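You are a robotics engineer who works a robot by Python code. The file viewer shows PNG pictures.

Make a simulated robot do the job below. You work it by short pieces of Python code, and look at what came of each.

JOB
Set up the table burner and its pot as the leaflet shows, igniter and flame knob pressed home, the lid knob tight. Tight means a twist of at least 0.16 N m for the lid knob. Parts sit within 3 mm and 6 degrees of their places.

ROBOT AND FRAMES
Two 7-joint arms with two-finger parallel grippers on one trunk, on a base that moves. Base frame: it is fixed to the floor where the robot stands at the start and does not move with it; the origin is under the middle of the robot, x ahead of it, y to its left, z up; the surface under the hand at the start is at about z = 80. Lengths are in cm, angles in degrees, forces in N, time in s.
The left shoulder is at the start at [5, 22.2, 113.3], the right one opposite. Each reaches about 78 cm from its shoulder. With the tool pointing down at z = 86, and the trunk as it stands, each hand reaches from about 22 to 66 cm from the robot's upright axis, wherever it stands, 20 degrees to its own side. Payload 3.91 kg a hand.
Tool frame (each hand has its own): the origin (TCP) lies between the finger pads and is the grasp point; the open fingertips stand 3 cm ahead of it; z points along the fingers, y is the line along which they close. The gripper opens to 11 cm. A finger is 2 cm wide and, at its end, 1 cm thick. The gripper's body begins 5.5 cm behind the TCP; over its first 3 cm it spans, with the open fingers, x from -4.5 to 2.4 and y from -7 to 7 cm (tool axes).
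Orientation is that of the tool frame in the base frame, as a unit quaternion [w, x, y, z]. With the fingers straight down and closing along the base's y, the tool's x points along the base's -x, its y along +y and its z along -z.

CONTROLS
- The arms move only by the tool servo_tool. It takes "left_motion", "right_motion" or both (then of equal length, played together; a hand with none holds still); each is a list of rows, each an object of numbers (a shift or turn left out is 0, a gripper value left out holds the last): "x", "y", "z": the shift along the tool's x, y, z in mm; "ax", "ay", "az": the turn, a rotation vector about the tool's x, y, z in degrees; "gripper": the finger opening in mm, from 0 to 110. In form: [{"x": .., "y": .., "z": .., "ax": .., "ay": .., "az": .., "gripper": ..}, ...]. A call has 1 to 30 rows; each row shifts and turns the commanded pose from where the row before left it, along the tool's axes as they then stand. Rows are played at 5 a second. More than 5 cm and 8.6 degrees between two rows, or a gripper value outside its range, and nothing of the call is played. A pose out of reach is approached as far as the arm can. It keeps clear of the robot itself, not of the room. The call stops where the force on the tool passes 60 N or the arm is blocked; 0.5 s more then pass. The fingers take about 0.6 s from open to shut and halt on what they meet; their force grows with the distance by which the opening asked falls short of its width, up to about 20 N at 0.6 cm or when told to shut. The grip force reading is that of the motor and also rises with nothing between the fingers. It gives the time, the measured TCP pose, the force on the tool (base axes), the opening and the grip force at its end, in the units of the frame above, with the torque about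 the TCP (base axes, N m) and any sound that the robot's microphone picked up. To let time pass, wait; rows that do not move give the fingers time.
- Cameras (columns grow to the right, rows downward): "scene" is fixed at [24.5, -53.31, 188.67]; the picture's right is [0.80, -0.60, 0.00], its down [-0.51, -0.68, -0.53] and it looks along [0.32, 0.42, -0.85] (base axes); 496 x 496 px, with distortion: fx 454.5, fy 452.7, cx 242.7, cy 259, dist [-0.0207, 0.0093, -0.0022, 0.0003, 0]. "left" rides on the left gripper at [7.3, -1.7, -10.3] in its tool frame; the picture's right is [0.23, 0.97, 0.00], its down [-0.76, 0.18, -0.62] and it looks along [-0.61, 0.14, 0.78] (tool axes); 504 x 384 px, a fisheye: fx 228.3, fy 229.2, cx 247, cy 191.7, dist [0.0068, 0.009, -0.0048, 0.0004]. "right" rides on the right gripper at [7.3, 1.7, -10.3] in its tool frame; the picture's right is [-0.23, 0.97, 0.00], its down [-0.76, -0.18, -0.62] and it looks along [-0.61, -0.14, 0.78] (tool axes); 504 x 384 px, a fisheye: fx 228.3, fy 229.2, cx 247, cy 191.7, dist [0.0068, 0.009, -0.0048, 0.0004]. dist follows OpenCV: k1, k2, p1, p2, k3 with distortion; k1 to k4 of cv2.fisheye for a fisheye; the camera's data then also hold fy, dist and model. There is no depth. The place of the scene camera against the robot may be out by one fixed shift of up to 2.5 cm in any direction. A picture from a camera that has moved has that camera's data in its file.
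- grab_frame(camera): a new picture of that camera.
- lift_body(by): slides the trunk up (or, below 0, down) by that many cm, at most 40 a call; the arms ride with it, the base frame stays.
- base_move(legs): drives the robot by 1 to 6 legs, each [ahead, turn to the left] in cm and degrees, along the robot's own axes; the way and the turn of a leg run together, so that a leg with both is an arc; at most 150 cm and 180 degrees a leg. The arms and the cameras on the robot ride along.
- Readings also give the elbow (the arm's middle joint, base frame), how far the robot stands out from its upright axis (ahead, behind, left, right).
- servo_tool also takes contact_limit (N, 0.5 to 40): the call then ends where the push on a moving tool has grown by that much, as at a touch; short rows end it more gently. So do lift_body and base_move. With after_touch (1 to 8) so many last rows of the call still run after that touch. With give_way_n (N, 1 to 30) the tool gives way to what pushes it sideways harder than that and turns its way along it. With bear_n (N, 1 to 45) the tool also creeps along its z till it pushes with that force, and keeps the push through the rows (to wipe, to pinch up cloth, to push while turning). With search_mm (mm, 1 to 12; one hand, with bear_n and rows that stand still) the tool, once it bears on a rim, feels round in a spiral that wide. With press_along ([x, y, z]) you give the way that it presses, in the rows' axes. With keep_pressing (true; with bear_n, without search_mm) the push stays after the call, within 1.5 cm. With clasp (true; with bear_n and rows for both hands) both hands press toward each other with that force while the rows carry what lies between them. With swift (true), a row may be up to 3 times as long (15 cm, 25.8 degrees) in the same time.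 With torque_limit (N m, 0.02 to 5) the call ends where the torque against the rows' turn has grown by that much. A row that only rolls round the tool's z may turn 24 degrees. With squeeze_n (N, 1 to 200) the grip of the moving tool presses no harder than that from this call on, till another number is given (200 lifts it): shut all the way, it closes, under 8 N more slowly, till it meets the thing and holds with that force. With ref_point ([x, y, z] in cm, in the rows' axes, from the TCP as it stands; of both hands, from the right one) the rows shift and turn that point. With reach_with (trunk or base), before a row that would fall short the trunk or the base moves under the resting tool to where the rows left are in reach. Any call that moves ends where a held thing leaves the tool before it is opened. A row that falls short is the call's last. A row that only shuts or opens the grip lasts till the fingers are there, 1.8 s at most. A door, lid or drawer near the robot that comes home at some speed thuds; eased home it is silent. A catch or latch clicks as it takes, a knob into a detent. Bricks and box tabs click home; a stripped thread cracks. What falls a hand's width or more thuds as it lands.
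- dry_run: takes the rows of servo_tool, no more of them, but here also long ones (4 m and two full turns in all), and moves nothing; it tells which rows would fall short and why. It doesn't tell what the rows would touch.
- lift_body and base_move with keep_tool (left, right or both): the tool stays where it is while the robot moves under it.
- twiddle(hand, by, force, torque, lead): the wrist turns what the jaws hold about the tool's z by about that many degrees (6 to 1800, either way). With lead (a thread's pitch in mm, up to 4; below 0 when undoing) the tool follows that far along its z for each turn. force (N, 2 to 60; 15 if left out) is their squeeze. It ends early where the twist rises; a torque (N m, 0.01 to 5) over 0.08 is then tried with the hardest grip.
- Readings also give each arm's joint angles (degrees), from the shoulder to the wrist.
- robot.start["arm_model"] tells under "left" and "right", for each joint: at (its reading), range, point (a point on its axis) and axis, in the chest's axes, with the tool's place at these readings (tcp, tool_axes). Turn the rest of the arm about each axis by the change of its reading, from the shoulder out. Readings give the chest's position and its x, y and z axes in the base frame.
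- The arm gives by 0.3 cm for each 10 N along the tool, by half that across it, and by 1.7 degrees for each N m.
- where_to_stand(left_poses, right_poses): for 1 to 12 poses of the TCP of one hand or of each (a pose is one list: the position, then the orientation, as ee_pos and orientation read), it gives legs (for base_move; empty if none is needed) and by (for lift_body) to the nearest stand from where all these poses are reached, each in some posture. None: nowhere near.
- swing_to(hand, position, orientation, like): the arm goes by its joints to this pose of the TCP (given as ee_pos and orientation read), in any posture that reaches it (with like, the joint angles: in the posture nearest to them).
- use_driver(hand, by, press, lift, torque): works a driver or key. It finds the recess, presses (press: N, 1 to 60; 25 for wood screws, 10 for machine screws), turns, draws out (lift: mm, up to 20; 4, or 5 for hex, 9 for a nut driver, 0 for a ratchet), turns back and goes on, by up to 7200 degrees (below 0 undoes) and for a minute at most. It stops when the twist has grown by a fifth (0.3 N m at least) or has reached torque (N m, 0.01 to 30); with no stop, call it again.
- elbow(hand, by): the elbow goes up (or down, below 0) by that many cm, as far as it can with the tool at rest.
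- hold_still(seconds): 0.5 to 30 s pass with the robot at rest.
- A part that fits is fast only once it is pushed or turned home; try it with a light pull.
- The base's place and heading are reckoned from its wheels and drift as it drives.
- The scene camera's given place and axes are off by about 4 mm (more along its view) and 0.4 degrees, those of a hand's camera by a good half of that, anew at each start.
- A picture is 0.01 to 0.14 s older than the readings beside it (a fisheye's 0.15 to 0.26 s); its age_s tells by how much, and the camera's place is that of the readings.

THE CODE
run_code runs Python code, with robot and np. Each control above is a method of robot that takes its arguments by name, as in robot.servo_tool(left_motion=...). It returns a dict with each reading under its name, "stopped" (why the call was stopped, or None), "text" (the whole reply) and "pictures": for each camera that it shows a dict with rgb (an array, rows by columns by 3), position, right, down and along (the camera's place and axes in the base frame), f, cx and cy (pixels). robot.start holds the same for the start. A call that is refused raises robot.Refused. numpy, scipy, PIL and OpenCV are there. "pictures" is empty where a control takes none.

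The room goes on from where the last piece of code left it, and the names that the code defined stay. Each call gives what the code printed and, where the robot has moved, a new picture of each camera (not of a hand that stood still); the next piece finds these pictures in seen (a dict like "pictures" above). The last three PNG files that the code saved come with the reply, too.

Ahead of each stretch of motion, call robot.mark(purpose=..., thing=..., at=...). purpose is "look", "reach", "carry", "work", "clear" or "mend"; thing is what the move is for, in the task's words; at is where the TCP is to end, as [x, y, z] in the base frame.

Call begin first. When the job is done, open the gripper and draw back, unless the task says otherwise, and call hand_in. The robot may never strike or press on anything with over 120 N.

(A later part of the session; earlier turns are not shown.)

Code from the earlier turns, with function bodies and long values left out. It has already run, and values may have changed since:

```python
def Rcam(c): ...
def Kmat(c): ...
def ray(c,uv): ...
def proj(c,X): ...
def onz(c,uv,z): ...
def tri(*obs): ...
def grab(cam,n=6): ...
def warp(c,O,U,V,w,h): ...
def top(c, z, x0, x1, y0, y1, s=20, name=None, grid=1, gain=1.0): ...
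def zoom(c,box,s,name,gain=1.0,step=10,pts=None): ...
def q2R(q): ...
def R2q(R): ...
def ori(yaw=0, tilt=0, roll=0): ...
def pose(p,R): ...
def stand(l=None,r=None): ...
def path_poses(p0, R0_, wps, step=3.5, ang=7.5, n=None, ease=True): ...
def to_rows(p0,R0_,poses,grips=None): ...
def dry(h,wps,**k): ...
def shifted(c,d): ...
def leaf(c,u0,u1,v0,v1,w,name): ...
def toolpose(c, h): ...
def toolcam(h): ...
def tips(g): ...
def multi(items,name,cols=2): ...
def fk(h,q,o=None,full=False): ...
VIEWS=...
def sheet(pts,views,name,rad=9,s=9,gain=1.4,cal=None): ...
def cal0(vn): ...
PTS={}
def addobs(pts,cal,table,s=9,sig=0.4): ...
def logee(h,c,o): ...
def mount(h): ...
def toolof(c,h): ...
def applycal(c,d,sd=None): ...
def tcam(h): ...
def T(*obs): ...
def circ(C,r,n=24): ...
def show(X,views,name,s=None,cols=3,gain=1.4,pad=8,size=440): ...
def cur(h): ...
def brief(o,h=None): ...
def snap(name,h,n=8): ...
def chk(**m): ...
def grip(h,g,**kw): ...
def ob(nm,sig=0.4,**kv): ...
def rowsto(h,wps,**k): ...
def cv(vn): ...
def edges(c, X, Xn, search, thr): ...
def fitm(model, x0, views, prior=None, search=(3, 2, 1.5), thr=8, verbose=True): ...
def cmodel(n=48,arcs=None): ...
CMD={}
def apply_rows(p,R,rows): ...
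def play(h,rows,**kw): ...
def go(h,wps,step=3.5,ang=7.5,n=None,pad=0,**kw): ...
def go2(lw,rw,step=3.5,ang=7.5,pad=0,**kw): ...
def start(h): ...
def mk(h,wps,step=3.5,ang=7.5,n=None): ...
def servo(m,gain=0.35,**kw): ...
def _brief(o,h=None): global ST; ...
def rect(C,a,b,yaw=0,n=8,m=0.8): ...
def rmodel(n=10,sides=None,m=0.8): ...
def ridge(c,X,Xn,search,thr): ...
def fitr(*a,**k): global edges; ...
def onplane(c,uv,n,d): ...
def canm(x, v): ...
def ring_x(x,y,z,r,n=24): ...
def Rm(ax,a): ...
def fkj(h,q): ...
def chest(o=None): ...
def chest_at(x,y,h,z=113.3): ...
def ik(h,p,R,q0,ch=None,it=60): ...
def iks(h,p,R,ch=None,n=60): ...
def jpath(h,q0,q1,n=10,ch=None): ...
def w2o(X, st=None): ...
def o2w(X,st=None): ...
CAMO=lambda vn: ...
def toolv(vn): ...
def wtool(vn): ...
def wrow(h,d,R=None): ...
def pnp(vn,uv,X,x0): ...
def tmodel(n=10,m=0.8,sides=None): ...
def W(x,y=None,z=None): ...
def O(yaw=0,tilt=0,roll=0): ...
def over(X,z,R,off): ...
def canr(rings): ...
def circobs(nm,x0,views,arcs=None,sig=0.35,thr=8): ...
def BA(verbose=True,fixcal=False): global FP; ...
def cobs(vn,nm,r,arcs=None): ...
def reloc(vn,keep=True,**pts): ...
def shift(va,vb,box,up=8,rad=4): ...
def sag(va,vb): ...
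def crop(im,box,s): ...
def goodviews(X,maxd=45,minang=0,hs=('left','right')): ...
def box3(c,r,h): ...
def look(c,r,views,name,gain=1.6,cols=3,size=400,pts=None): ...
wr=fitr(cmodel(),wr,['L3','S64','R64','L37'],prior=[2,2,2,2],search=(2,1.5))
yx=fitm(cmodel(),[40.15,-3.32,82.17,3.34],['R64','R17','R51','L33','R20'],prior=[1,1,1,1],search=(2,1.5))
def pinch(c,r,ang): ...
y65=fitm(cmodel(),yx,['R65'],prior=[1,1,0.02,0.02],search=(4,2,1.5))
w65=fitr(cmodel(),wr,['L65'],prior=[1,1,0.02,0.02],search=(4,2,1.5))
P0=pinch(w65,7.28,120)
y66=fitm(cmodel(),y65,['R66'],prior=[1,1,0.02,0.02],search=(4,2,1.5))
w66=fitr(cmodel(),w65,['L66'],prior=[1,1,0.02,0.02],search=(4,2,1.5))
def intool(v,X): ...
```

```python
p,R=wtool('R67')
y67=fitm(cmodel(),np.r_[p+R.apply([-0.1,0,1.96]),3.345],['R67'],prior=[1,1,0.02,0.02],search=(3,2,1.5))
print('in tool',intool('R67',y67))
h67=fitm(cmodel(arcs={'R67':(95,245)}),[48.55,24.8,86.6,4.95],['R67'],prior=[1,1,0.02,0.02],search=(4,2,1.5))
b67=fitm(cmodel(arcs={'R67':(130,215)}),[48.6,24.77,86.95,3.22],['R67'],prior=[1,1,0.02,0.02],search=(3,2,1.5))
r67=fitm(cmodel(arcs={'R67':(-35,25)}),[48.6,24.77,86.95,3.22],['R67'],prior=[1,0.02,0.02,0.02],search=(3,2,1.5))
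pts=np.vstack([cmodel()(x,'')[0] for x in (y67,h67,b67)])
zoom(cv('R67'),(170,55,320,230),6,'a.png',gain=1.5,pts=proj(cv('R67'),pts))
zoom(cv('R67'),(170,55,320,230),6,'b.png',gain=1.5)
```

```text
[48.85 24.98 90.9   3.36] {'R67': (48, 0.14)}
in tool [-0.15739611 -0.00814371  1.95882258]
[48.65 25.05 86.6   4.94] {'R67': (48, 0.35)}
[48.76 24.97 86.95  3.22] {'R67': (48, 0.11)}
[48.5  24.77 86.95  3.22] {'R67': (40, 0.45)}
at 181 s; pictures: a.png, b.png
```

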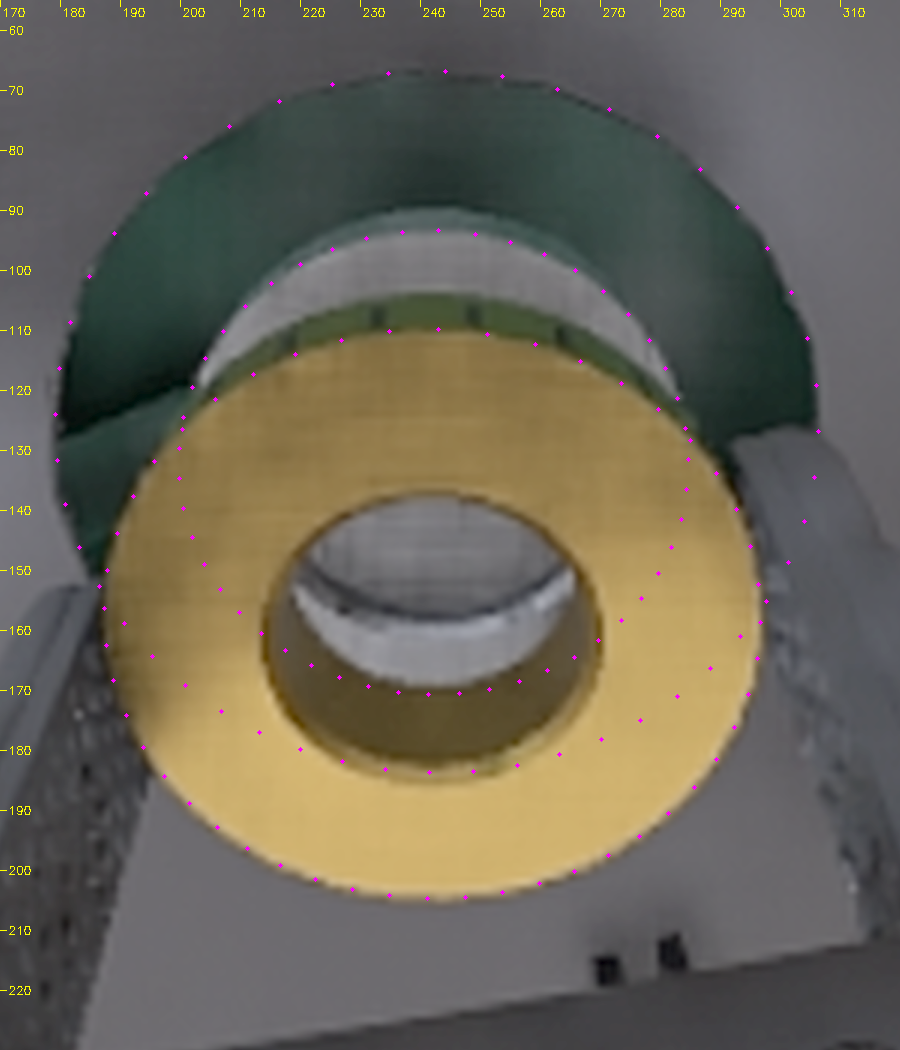

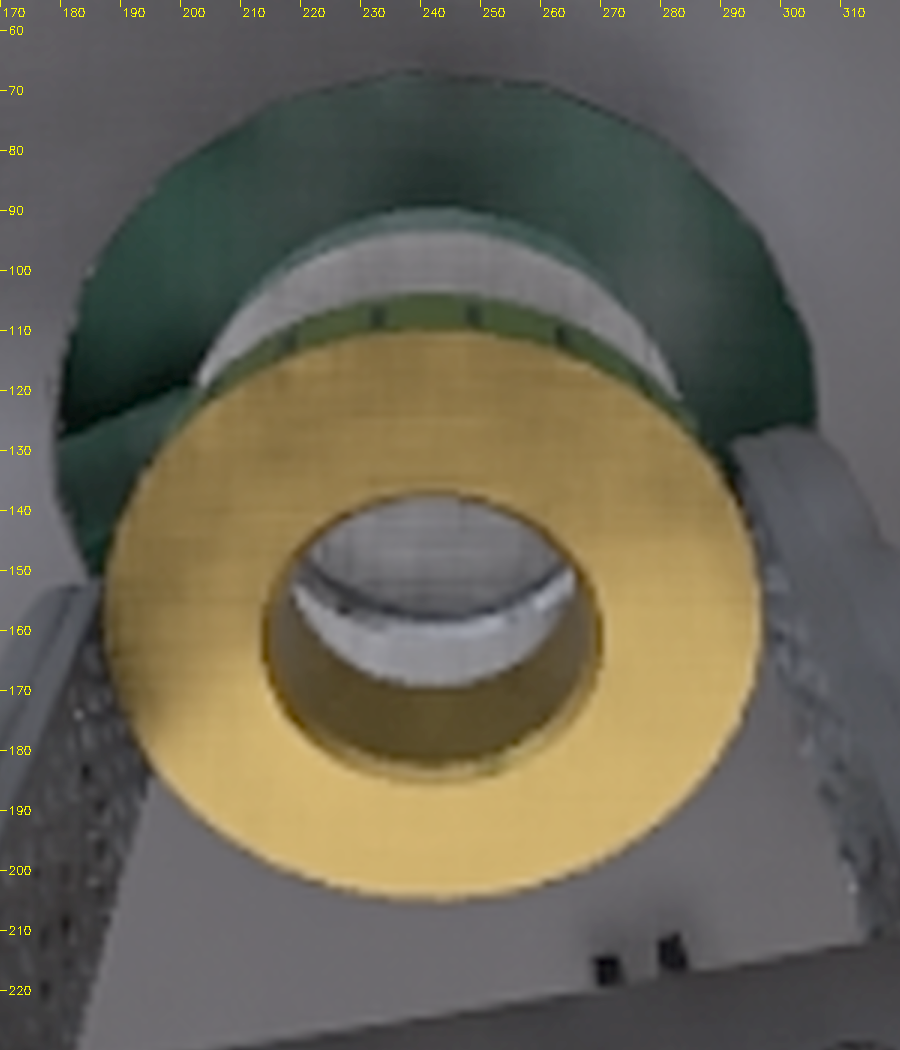

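```python
p,R=cur('right'); R=start('right')[1]
t=p+[-0.12,-0.02,0]
o=go('right',[([t[0],t[1],91.3],R),([t[0],t[1],89.7],R)],step=0.4,contact_limit=4)
snap('R68','right'); p,R=wtool('R68'); print(p)
y68=fitm(cmodel(),np.r_[p+R.apply([-0.15,0,1.96]),3.36],['R68'],prior=[1,1,1,0.01],search=(3,2,1.5)); print(intool('R68',y68))
h68=fitm(cmodel(arcs={'R68':(105,235)}),[48.55,24.8,86.6,4.95],['R68'],prior=[1,1,0.02,0.02],search=(4,2,1.5))
zoom(cv('R68'),(150,65,340,240),5,'a.png',gain=1.5)
```

```text
t=183.2
 right p=[48.4, 24.95, 90.57] F=[-0.4, -0.1, -1.1] M=[0.01, 0.0, -0.01] gap=6.64 gf=19.7 q=[82.7, -5.0, -90.8, 85.9, -97.2, 89.5, -98.4]
 | stopped in row 9 (right hand): the force on the tool changed by as much as was asked; the commanded pose now lies on the row's line, as far along as the tool got
  cam right [48.25 24.87 90.4 ] [-0.003 -0.001 -1.   ] -7.8
[48.56516101 24.82756018 90.40025084]
[48.7  24.8  88.47  3.36] {'R68': (48, 0.15)}
[-0.14622469 -0.00237017  1.92616344]
[48.5  24.69 86.6   4.95] {'R68': (48, 0.32)}
at 183 s; pictures: scene, right, a.png
```

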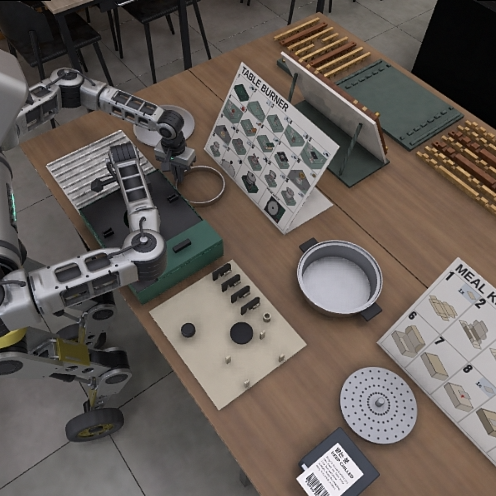

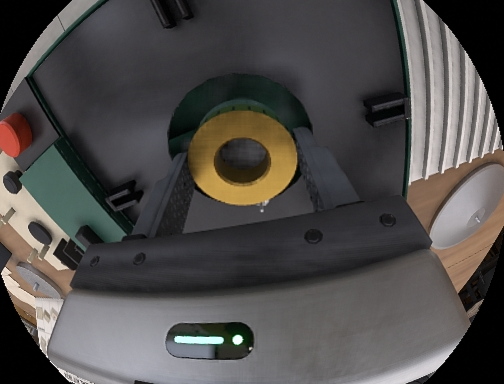

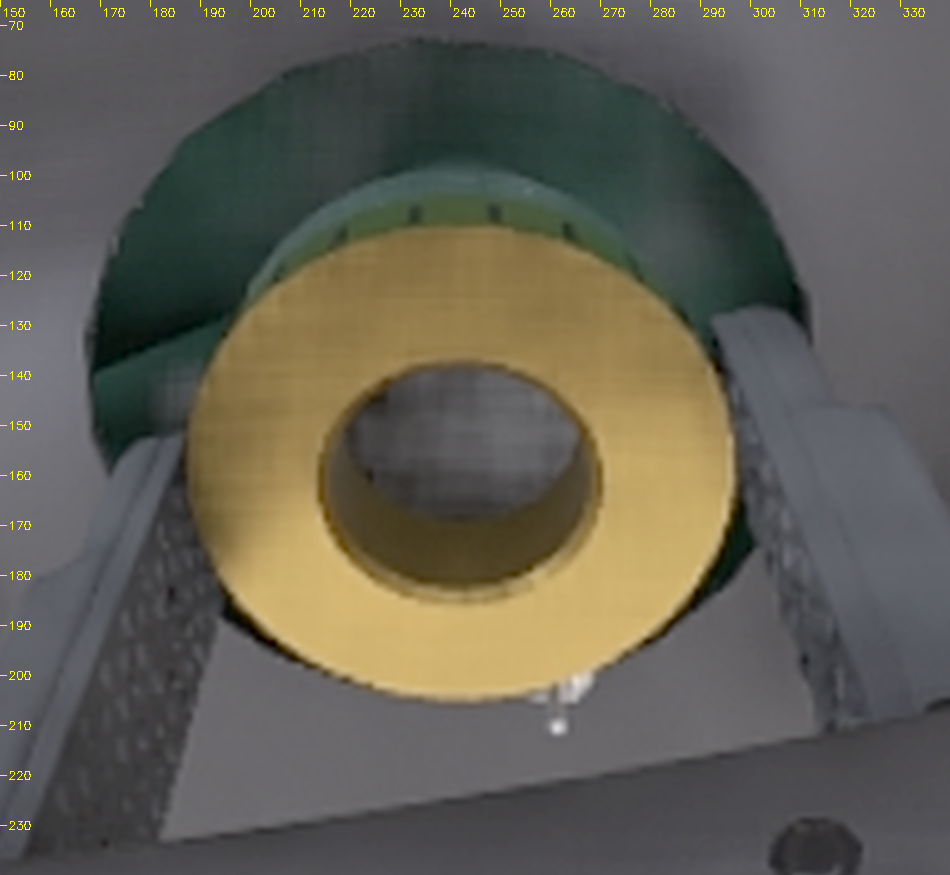

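```python
l67=fitm(cmodel(arcs={'R67':(135,210)}),[b67[0],b67[1],85.9,3.22],['R67'],prior=[0.01,0.01,1,0.01],search=(3,1.5,1))
l68=fitm(cmodel(arcs={'R68':(135,210)}),[48.6,24.7,l67[2],3.22],['R68'],prior=[1,1,0.01,0.01],search=(2,1.5,1),thr=4)
print(y68[:2]-l68[:2])
pts=np.vstack([cmodel()(x,'')[0] for x in (l68,h68)])
zoom(cv('R68'),(180,85,300,150),8,'a.png',gain=1.8,pts=proj(cv('R68'),pts))
# igniter tip
print(onz(cv('R68'),(261.5,210),88.5))
zoom(cv('R68'),(240,185,285,220),16,'b.png',gain=1.2,step=5)
```

```text
[48.76 25.03 85.88  3.22] {'R67': (48, 0.17)}
[48.6  24.76 85.88  3.22] {'R68': (48, 0.12)}
[0.10624322 0.04648776]
[52.74169121 24.68404959 88.5       ]
at 183 s; pictures: a.png, b.png
```

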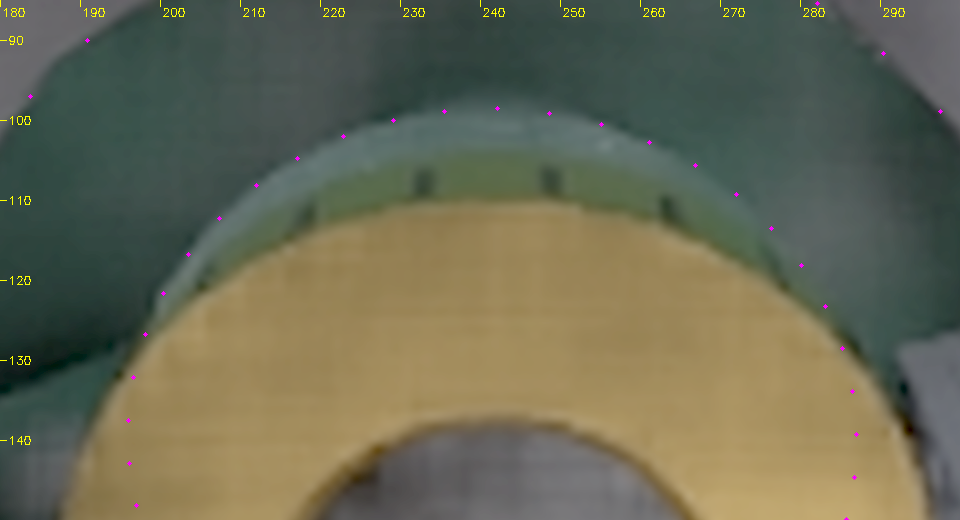

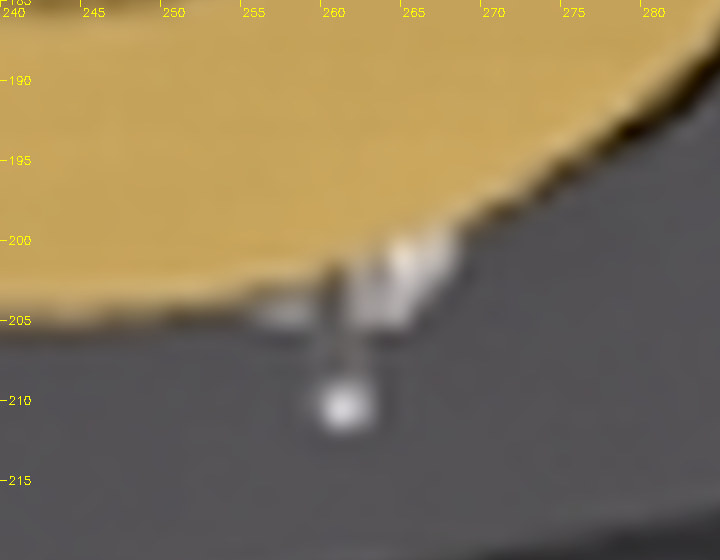

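```python
o=play('right',[wrow('right',[-0.1,-0.13,-0.02])]+[wrow('right',[0,0,-0.15])]*5,contact_limit=5)
snap('R69','right'); p,R=wtool('R69'); print(p)
y69=fitm(cmodel(),np.r_[p+R.apply([-0.15,0,1.96]),3.36],['R69'],prior=[1,1,1,0.01],search=(3,2,1.5)); print(intool('R69',y69))
h69=fitm(cmodel(arcs={'R69':(105,235)}),[48.55,24.8,86.6,4.95],['R69'],prior=[1,1,0.02,0.02],search=(4,2,1.5))
zoom(cv('R69'),(150,65,340,240),5,'a.png',gain=1.5)
```

```text
t=185.0
 right p=[48.25, 24.8, 90.16] F=[-1.1, -0.2, 0.7] M=[0.02, -0.03, -0.01] gap=6.64 gf=20.5 q=[82.3, -4.6, -91.2, 86.6, -97.7, 88.9, -98.1]
 | stopped in row 6 (right hand): the force on the tool changed by as much as was asked; the commanded pose now lies on the row's line, as far along as the tool got
  cam right [48.07 24.97 90.15] [ 0.002  0.001 -1.   ] -7.7
[48.38774139 24.92759585 90.14906025]
[48.53 24.91 88.27  3.36] {'R69': (48, 0.14)}
[-0.13708024  0.00032962  1.87614691]
[48.45 24.82 86.6   4.95] {'R69': (48, 0.34)}
at 185 s; pictures: scene, right, a.png
```

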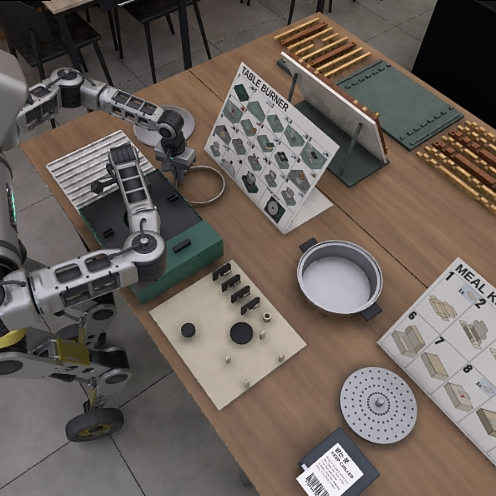

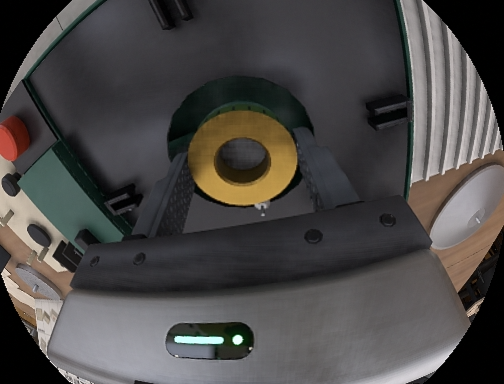

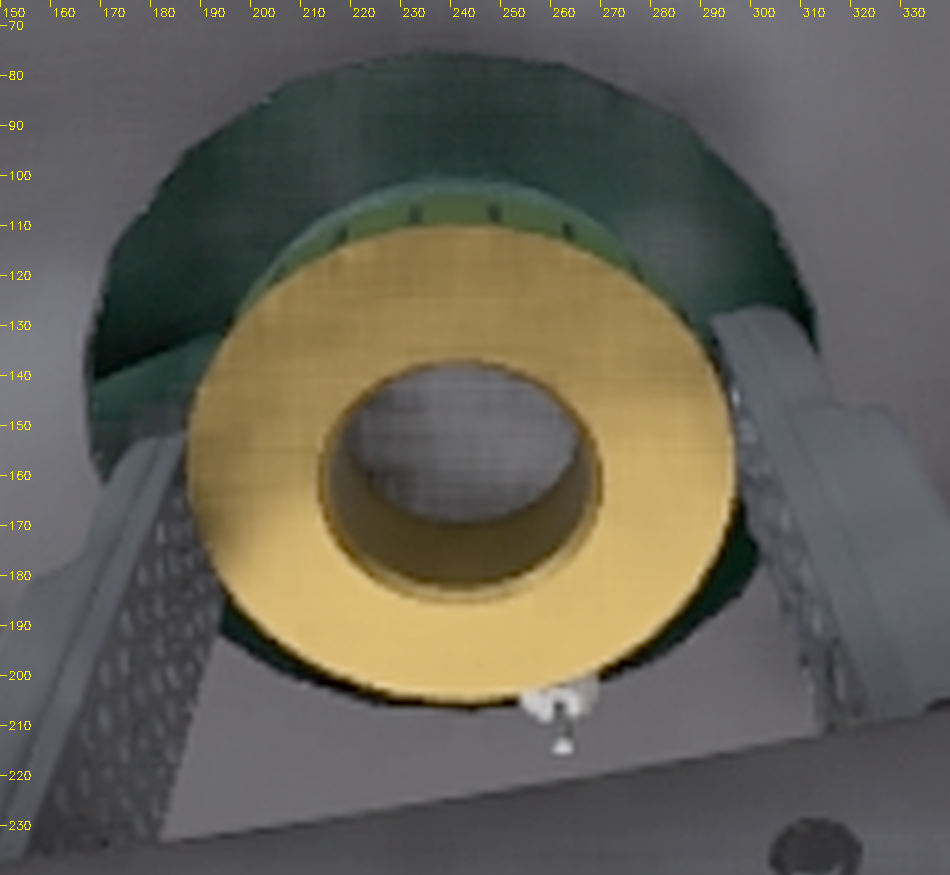

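```python
p,R=start('right')
robot.mark(purpose='clear',thing='burner ring',at=[float(p[0]),float(p[1]),94.0])
o=play('right',[dict(gripper=76),dict(z=0.0),dict(z=-12),dict(z=-25)])
robot.mark(purpose='reach',thing='burner cap',at=W(51.46,-17.85,83.9).tolist())
snap('R70','right')
o=go('right',[(W(49,20,96),O(-8)),(W(51,-8,96),O(-3),72),(W(51.46,-17.85,92),O(-2),72),(W(51.46,-17.85,89),O(-2),72)],step=4)
snap('R71','right'); snap('S71','scene'); print(wtool('R71')[0])
y70=fitm(cmodel(),[48.6,24.8,88.2,3.36],['R70'],prior=[1,1,1,0.01],search=(4,2,1.5))
h70=fitm(cmodel(arcs={'R70':(105,235)}),[48.55,24.8,86.6,4.95],['R70'],prior=[1,1,0.02,0.02],search=(4,2,1.5))
zoom(cv('R70'),(150,45,340,200),5,'a.png',gain=1.5)
c71=fitm(cmodel(),[51.46,-17.85,81.45,2.9],['R71'],prior=[1,1,0.02,0.2],search=(4,2,1.5))
```

```text
t=186.3
 right p=[48.29, 24.75, 93.78] F=[0.3, 0.2, -0.1] M=[-0.01, 0.02, -0.02] gap=7.63 gf=0.0 q=[85.8, -4.7, -87.8, 87.2, -94.3, 92.2, -97.8]
  cam right [48.29 24.94 93.8 ] [ 0.001  0.001 -1.   ] -7.8
   err vs cmd [ 0.22 -0.02 -0.04] [ 0.    0.03 -0.11]
t=189.4
 right p=[51.47, -17.81, 89.18] F=[0.0, 0.5, 0.0] M=[-0.02, -0.01, -0.02] gap=7.22 gf=0.1 q=[79.9, 47.4, -84.7, 80.5, -96.3, 87.4, -162.2]
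  cam right [ 51.56 -17.82  89.14] [-0.009 -0.001 -1.   ] -2.1
   err vs cmd [ 0.24 -0.03  0.14] [-0.08  0.52 -0.32]
[ 51.70208927 -17.8817202   89.13814902]
[48.71 24.86 88.4   3.36] {'R70': (48, 0.12)}
[48.66 24.76 86.6   4.95] {'R70': (48, 0.31)}
[ 51.36 -17.66  81.45   2.82] {'R71': (48, 0.24)}
at 189 s; pictures: scene, right, a.png
```

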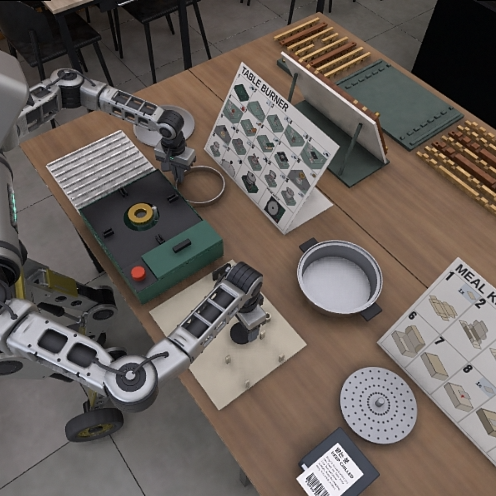

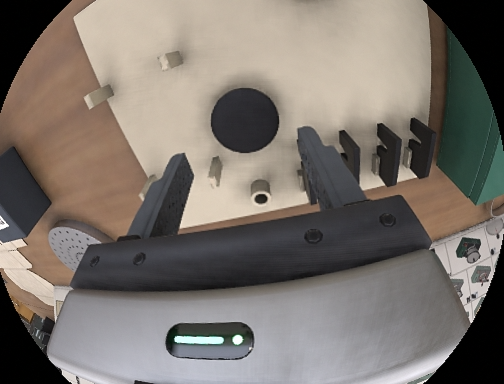

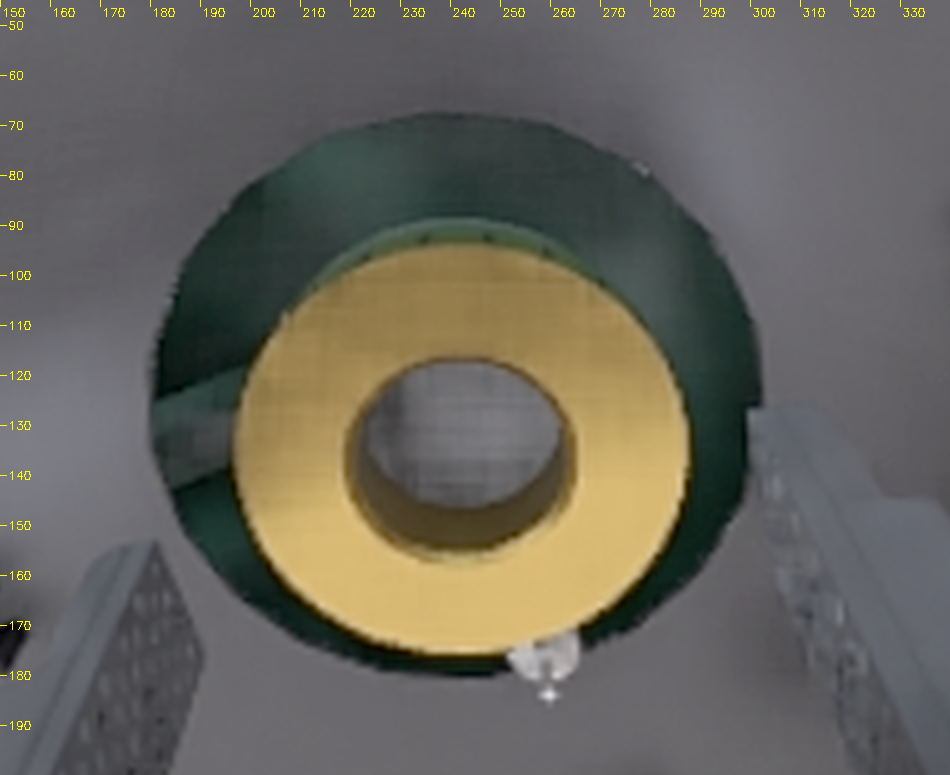

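```python
yj=fitm(cmodel(),[48.6,24.8,88.2,3.36],['R70','S71'],prior=[1,1,1,0.1],search=(2,1.5))
cj=fitm(cmodel(),[51.46,-17.85,81.45,2.85],['R5','R13','R64','R71','R47'],prior=[1,1,1,0.2],search=(3,1.5,1))
show(cmodel()(cj,'')[0],['R5','R13','R64','R71','R47','S64'],'a.png',size=400,gain=2)
for v,a in (('R13',(60,170)),('R40',(110,200)),('R39',(110,200)),('R12',(60,170))):
    t=fitm(cmodel(arcs={v:(a[1]+10,a[0]+350)}),cj,[v],prior=[1,1,0.01,0.01],search=(3,1.5,1),verbose=False)
    b=fitm(cmodel(arcs={v:a}),t-[0,0,0.5,0],[v],prior=[.01,.01,1,0.01],search=(1.5,1),verbose=False); print(v,t.round(2),b.round(2))
zoom(cv('R71'),(290,100,450,210),6,'b.png',gain=2.0)
```

```text
[48.74 24.84 88.29  3.38] {'R70': (48, 0.14), 'S71': (48, 0.34)}
[ 51.46 -17.79  81.62   2.9 ] {'R5': (44, 0.23), 'R13': (47, 0.15), 'R64': (48, 0.4), 'R71': (22, 0.7), 'R47': (46, 0.31)}
R13 [ 51.44 -17.76  81.62   2.9 ] [ 51.44 -17.76  81.03   2.9 ]
R40 [ 51.44 -17.82  81.62   2.9 ] [ 51.44 -17.82  81.     2.9 ]
R39 [ 51.45 -17.72  81.62   2.9 ] [ 51.45 -17.72  81.01   2.9 ]
R12 [ 51.34 -17.5   81.62   2.85] [ 51.34 -17.5   81.02   2.85]
at 189 s; pictures: a.png, b.png
```

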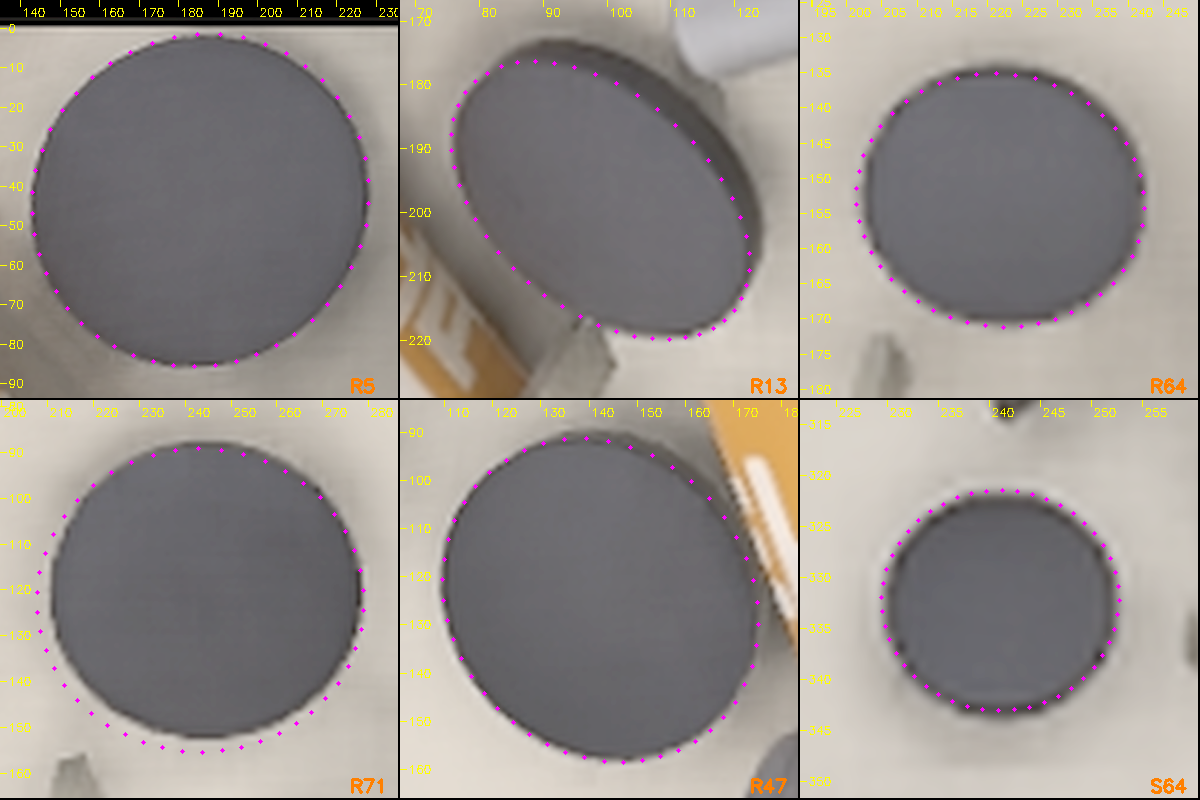

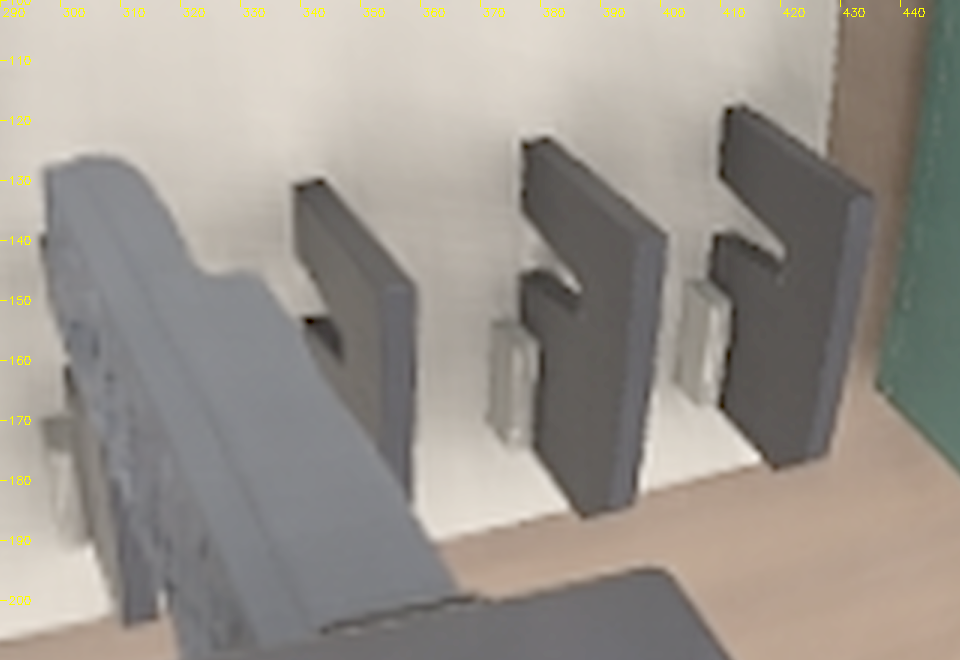

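```python
def cyl(th,n=40):
    def m(x,v):
        cp=cv(v)['position']; a=np.linspace(0,2*np.pi,n,endpoint=False)
        nn=np.c_[np.cos(a),np.sin(a)]; vis=((cp[:2]-x[:2])@nn.T>x[3])
        f=lambda a:x[:3]+np.c_[x[3]*np.cos(a),x[3]*np.sin(a),-th*vis]
        return f(a),f(a+0.01)
    return m
for v in ('R2','R3','R4','R5','R6','R13','R46','R47','R48','R64','R71','S64'):
    x=fitm(cyl(0.6),[51.46,-17.8,81.55,2.85],[v],prior=[1,1,0.001,0.3],search=(4,2,1),verbose=False); print(v,x.round(2),cv(v)['position'][2].round(1))
print(proj(cv('R71'),np.array([PTS[k] for k in ('m1','m2','m3','m4','hold')])).round(1))
zoom(cv('R71'),(60,5,100,35),10,'a.png',step=5); zoom(cv('R71'),(240,170,280,210),10,'b.png',step=5)
```

```text
R2 [ 51.49 -17.82  81.55   2.88] 107.3
R3 [ 51.47 -17.86  81.55   2.88] 104.0
R4 [ 51.47 -17.85  81.55   2.89] 97.3
R5 [ 51.45 -17.84  81.55   2.91] 97.1
R6 [ 51.45 -17.84  81.55   2.88] 101.0
R13 [ 51.49 -17.84  81.55   2.9 ] 97.2
R46 [ 51.46 -17.83  81.55   2.83] 102.3
R47 [ 51.46 -17.7   81.55   2.9 ] 97.6
R48 [ 51.35 -17.78  81.55   2.87] 98.6
R64 [ 51.53 -17.76  81.55   2.86] 109.8
R71 [ 51.37 -17.66  81.55   2.78] 99.1
S64 [ 51.48 -17.78  81.55   2.87] 187.3
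[[413.3 -67. ]
 [421.6 178.6]
 [177.  231.1]
 [ 68.5  17. ]
 [259.3 201. ]]
at 189 s; pictures: a.png, b.png
```

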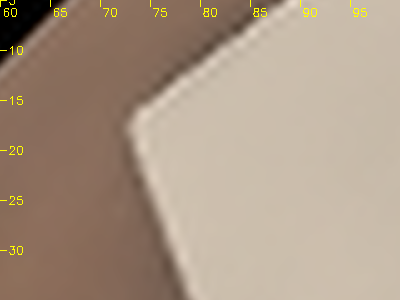

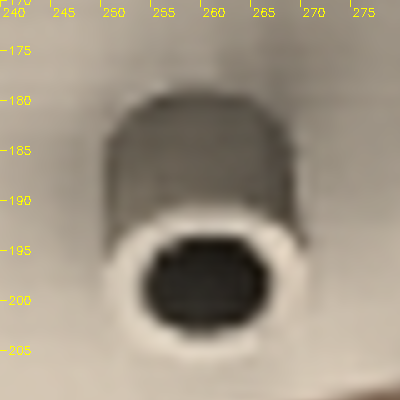

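```python
snap('R72','right'); print(wtool('R72')[0], VIEWS['R72'][0].get('age_s'))
c72=fitm(cyl(0.6),[51.46,-17.8,81.55,2.85],['R72'],prior=[1,1,0.001,0.3],search=(4,2,1))
zoom(cv('R72'),(60,5,100,35),10,'a.png',step=5); zoom(cv('R72'),(240,170,280,210),10,'b.png',step=5)
print(proj(cv('R72'),np.array([PTS[k] for k in ('m1','m2','m3','m4','hold')])).round(1))
```

```text
[ 51.70208927 -17.8817202   89.13814902] 0.201
[ 51.37 -17.66  81.55   2.78] {'R72': (40, 0.12)}
[[413.3 -67. ]
 [421.6 178.6]
 [177.  231.1]
 [ 68.5  17. ]
 [259.3 201. ]]
at 189 s; pictures: a.png, b.png
```

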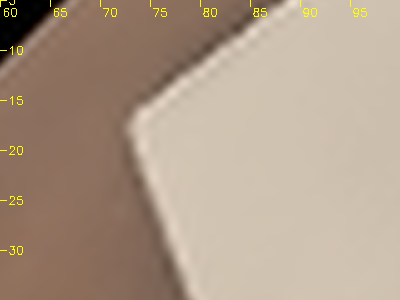

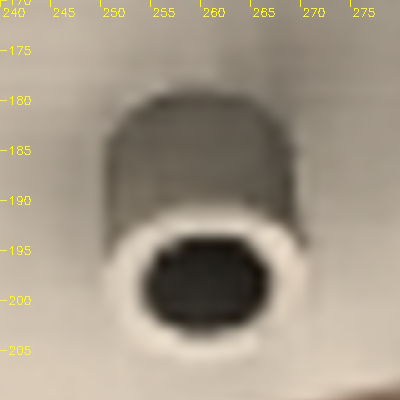

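```python
o=robot.hold_still(seconds=0.5); brief(o,'right')
snap('R72','right'); print(wtool('R72')[0], VIEWS['R72'][0].get('age_s'))
c72=fitm(cyl(0.6),[51.46,-17.8,81.55,2.85],['R72'],prior=[1,1,0.001,0.3],search=(4,2,1))
zoom(cv('R72'),(60,5,100,35),10,'a.png',step=5); zoom(cv('R72'),(240,170,280,210),10,'b.png',step=5)
print(proj(cv('R72'),np.array([PTS[k] for k in ('m1','m2','m3','m4','hold')])).round(1))
```

```text
t=189.9
 right p=[51.44, -17.9, 89.32] F=[-0.2, 0.3, -0.1] M=[0.03, 0.0, 0.01] gap=7.22 gf=0.0 q=[80.0, 47.4, -84.7, 80.7, -96.4, 87.4, -162.1]
  cam right [ 51.55 -17.82  89.19] [-0.008 -0.003 -1.   ] -2.1
[ 51.69153848 -17.87386275  89.19029584] 0.213
[ 51.6  -17.72  81.55   2.88] {'R72': (40, 0.11)}
[[413.2 -67.2]
 [421.5 178.2]
 [177.3 230.6]
 [ 68.7  17.2]
 [259.4 200.6]]
at 190 s; pictures: scene, a.png, b.png
```

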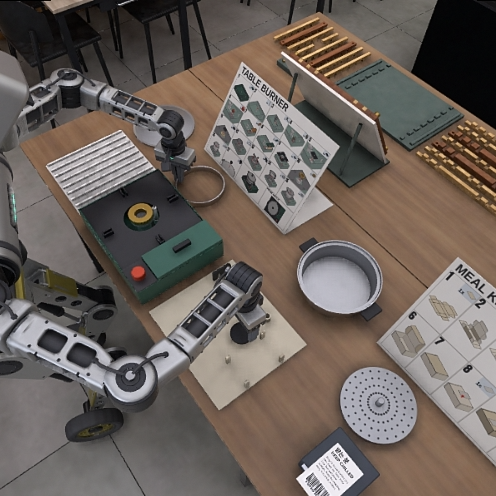

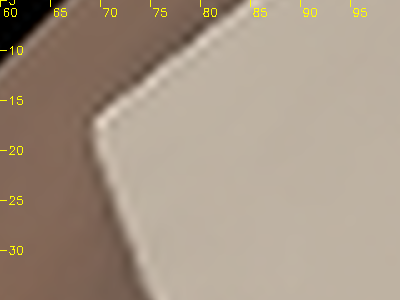

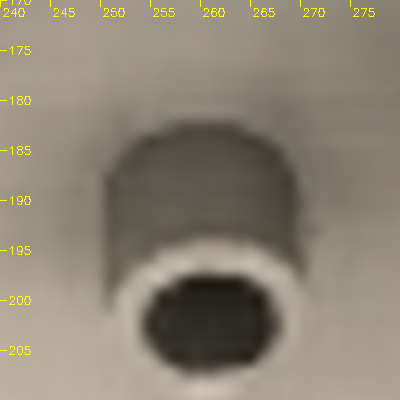

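```python
p,R=cur('right'); CMD['right']=(p,R)
t=p+[-0.12,0.13,0]
o=go('right',[([t[0],t[1],83.95],O(-2),70)],step=1.8,pad=1)
snap('R73','right'); print(wtool('R73')[0])
c73=fitm(cyl(0.6),[51.46,-17.8,81.55,2.88],['R73'],prior=[1,1,1,0.001],search=(4,2,1)); print(intool('R73',c73))
zoom(cv('R73'),(280,90,470,215),5.5,'b.png',gain=2.0)
```

```text
t=191.0
 right p=[51.38, -17.8, 83.87] F=[0.0, -0.3, 0.2] M=[-0.03, -0.02, 0.04] gap=7.04 gf=0.0 q=[74.5, 46.7, -86.1, 78.9, -99.0, 80.4, -163.4]
  cam right [ 51.32 -17.73  84.01] [ 0.007  0.002 -1.   ] -1.3
   err vs cmd [-0.12 -0.04  0.06] [ 0.12 -0.4   0.49]
[ 51.45226767 -17.78501076  84.0075294 ]
[ 51.5  -17.8   81.67   2.88] {'R73': (40, 0.13)}
[-0.02753898 -0.02345494  2.34217185]
at 191 s; pictures: scene, right, b.png
```

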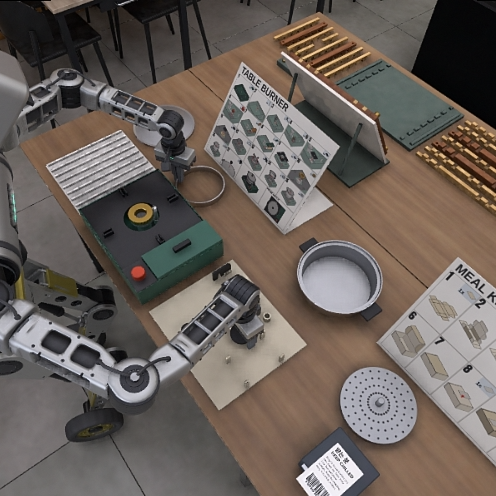

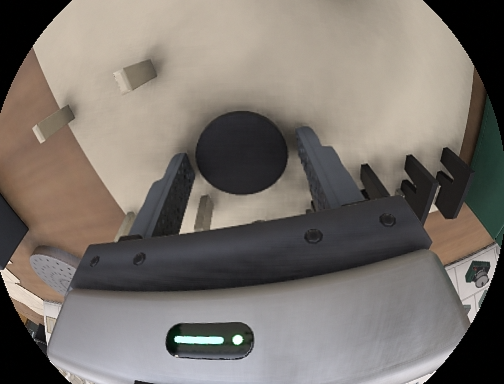

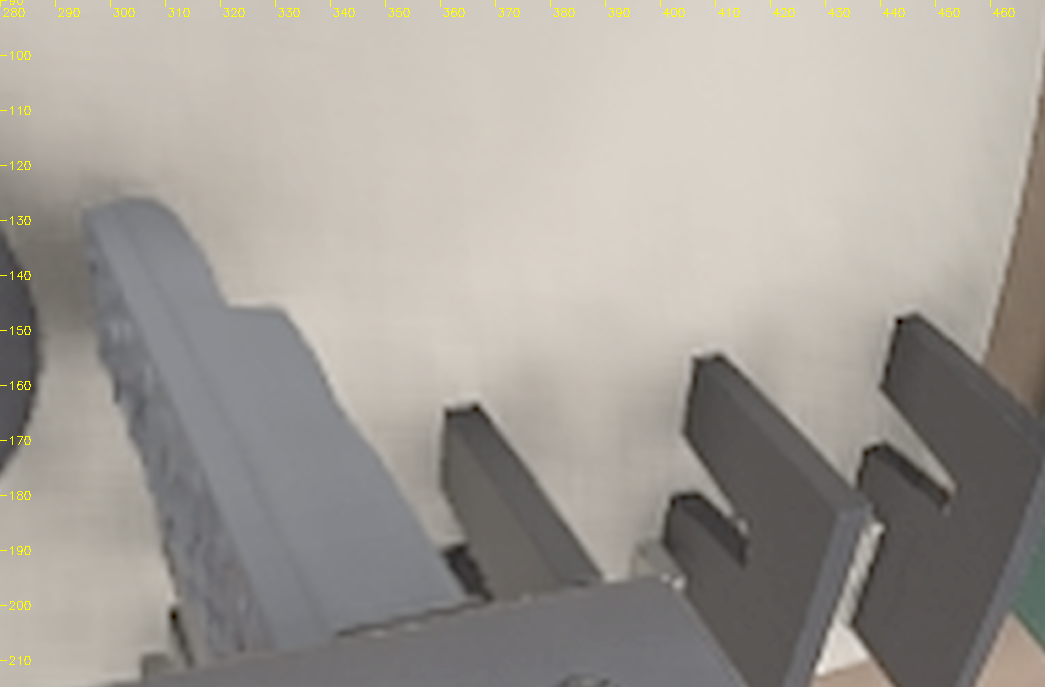

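```python
o=play('right',[dict(gripper=0)])
robot.mark(purpose='carry',thing='burner cap',at=W(48.65,24.8,91.2).tolist())
o=go('right',[(W(51.4,-17.7,90),O(-2)),(W(51,-10,95),O(-3)),(W(48.9,20,96),O(-8)),(W(48.65,24.8,94),O(-8))],step=3.8,pad=1)
snap('R74','right'); p,R=wtool('R74'); print(p)
c74=fitm(cyl(0.6),np.r_[p+R.apply([0,0,2.34]),2.88],['R74'],prior=[1,1,1,0.001],search=(3,2,1)); print(intool('R74',c74))
y74=fitm(cmodel(arcs={'R74':(110,235)}),[48.65,24.8,88.17,3.35],['R74'],prior=[1,1,0.01,0.01],search=(4,2,1.5))
h74=fitm(cmodel(arcs={'R74':(105,235)}),[48.55,24.8,86.6,4.95],['R74'],prior=[1,1,0.02,0.02],search=(4,2,1.5))
pts=np.vstack([cmodel()(x,'')[0] for x in (c74,y74,h74)])
zoom(cv('R74'),(170,55,320,210),6,'a.png',gain=1.5,pts=proj(cv('R74'),pts))
```

```text
t=192.0
 right p=[51.35, -17.75, 83.85] F=[-0.1, 0.5, 0.3] M=[-0.01, 0.02, 0.02] gap=5.73 gf=20.1 q=[74.5, 46.7, -86.1, 79.1, -99.1, 80.4, -163.2]
  cam right [ 51.29 -17.69  83.99] [ 0.007  0.001 -1.   ] -1.3
   err vs cmd [-0.1   0.01  0.02] [ 0.04 -0.27  0.31]
t=195.6
 right p=[48.45, 24.71, 93.95] F=[0.0, 0.1, -1.1] M=[-0.03, 0.01, -0.01] gap=5.73 gf=19.8 q=[87.0, -4.5, -87.2, 87.2, -93.1, 92.9, -98.0]
  cam right [48.27 24.79 93.96] [-0.002  0.001 -1.   ] -7.7
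   err vs cmd [-0.06 -0.06 -0.04] [0.08 0.09 0.05]
[48.5866732  24.74322881 93.96456966]
[48.67 24.75 91.61  2.88] {'R74': (40, 0.13)}
[-0.08353105  0.01342132  2.35551985]
[48.65 24.79 88.17  3.35] {'R74': (48, 0.15)}
[48.58 24.73 86.6   4.95] {'R74': (48, 0.32)}
at 196 s; pictures: scene, right, a.png
```

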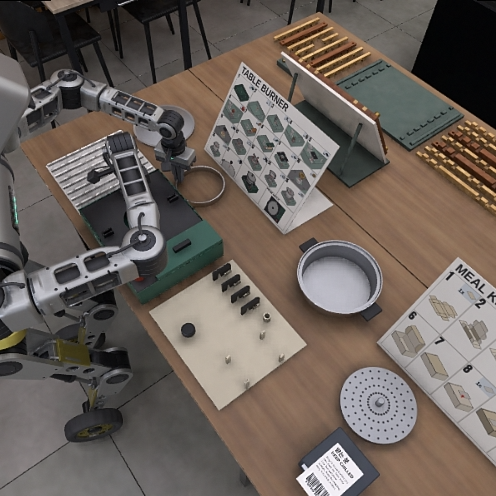

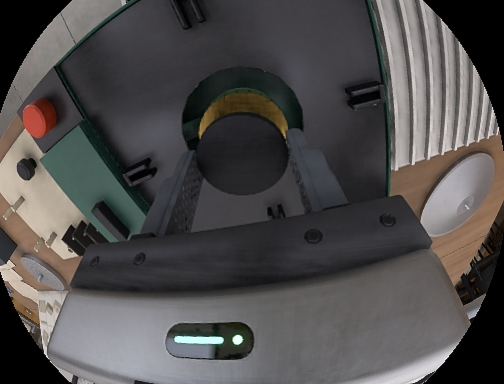

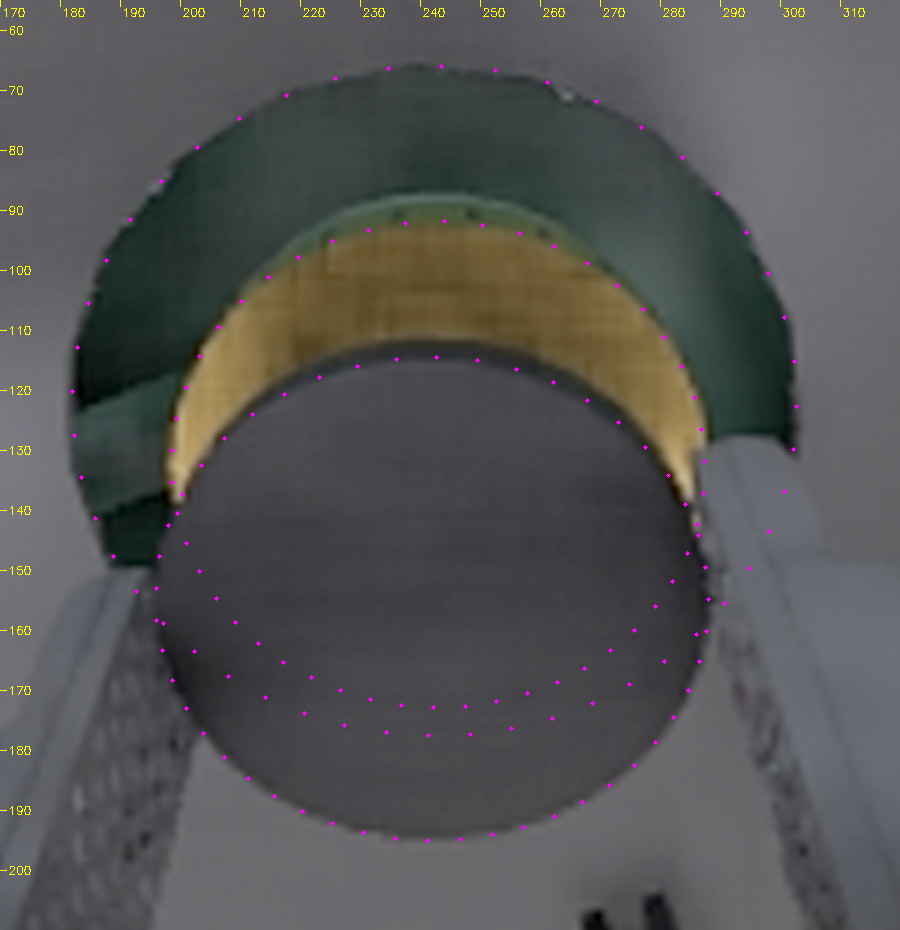

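```python
p,R=cur('right'); R=start('right')[1]; CMD['right']=(p,R)
t=p+[-0.02,0.04,0]
o=go('right',[([t[0],t[1],92.4],R),([t[0],t[1],90.8],R)],step=0.35,contact_limit=4)
snap('R75','right'); p,R=wtool('R75'); print(p)
c75=fitm(cyl(0.6),np.r_[p+R.apply([0,0,2.34]),2.88],['R75'],prior=[1,1,1,0.001],search=(3,2,1)); print(intool('R75',c75))
y75=fitm(cmodel(arcs={'R75':(110,235)}),[48.65,24.8,88.17,3.35],['R75'],prior=[1,1,0.01,0.01],search=(4,2,1.5))
zoom(cv('R75'),(170,55,320,220),6,'a.png',gain=1.5)
```

```text
t=198.1
 right p=[48.4, 24.77, 91.43] F=[0.7, 0.7, 0.0] M=[-0.01, -0.01, 0.04] gap=5.73 gf=19.8 q=[84.7, -4.5, -89.6, 86.9, -95.2, 90.5, -98.1]
 | stopped in row 10 (right hand): the force on the tool changed by as much as was asked; the commanded pose now lies on the row's line, as far along as the tool got
  cam right [48.32 24.77 91.4 ] [-0.002 -0.001 -1.   ] -7.8
[48.6302906  24.72364257 91.39826236]
[48.68 24.73 89.16  2.88] {'R75': (39, 0.23)}
[-0.05307522  0.01389395  2.23430932]
[48.7  24.77 88.17  3.35] {'R75': (48, 0.19)}
at 198 s; pictures: scene, right, a.png
```

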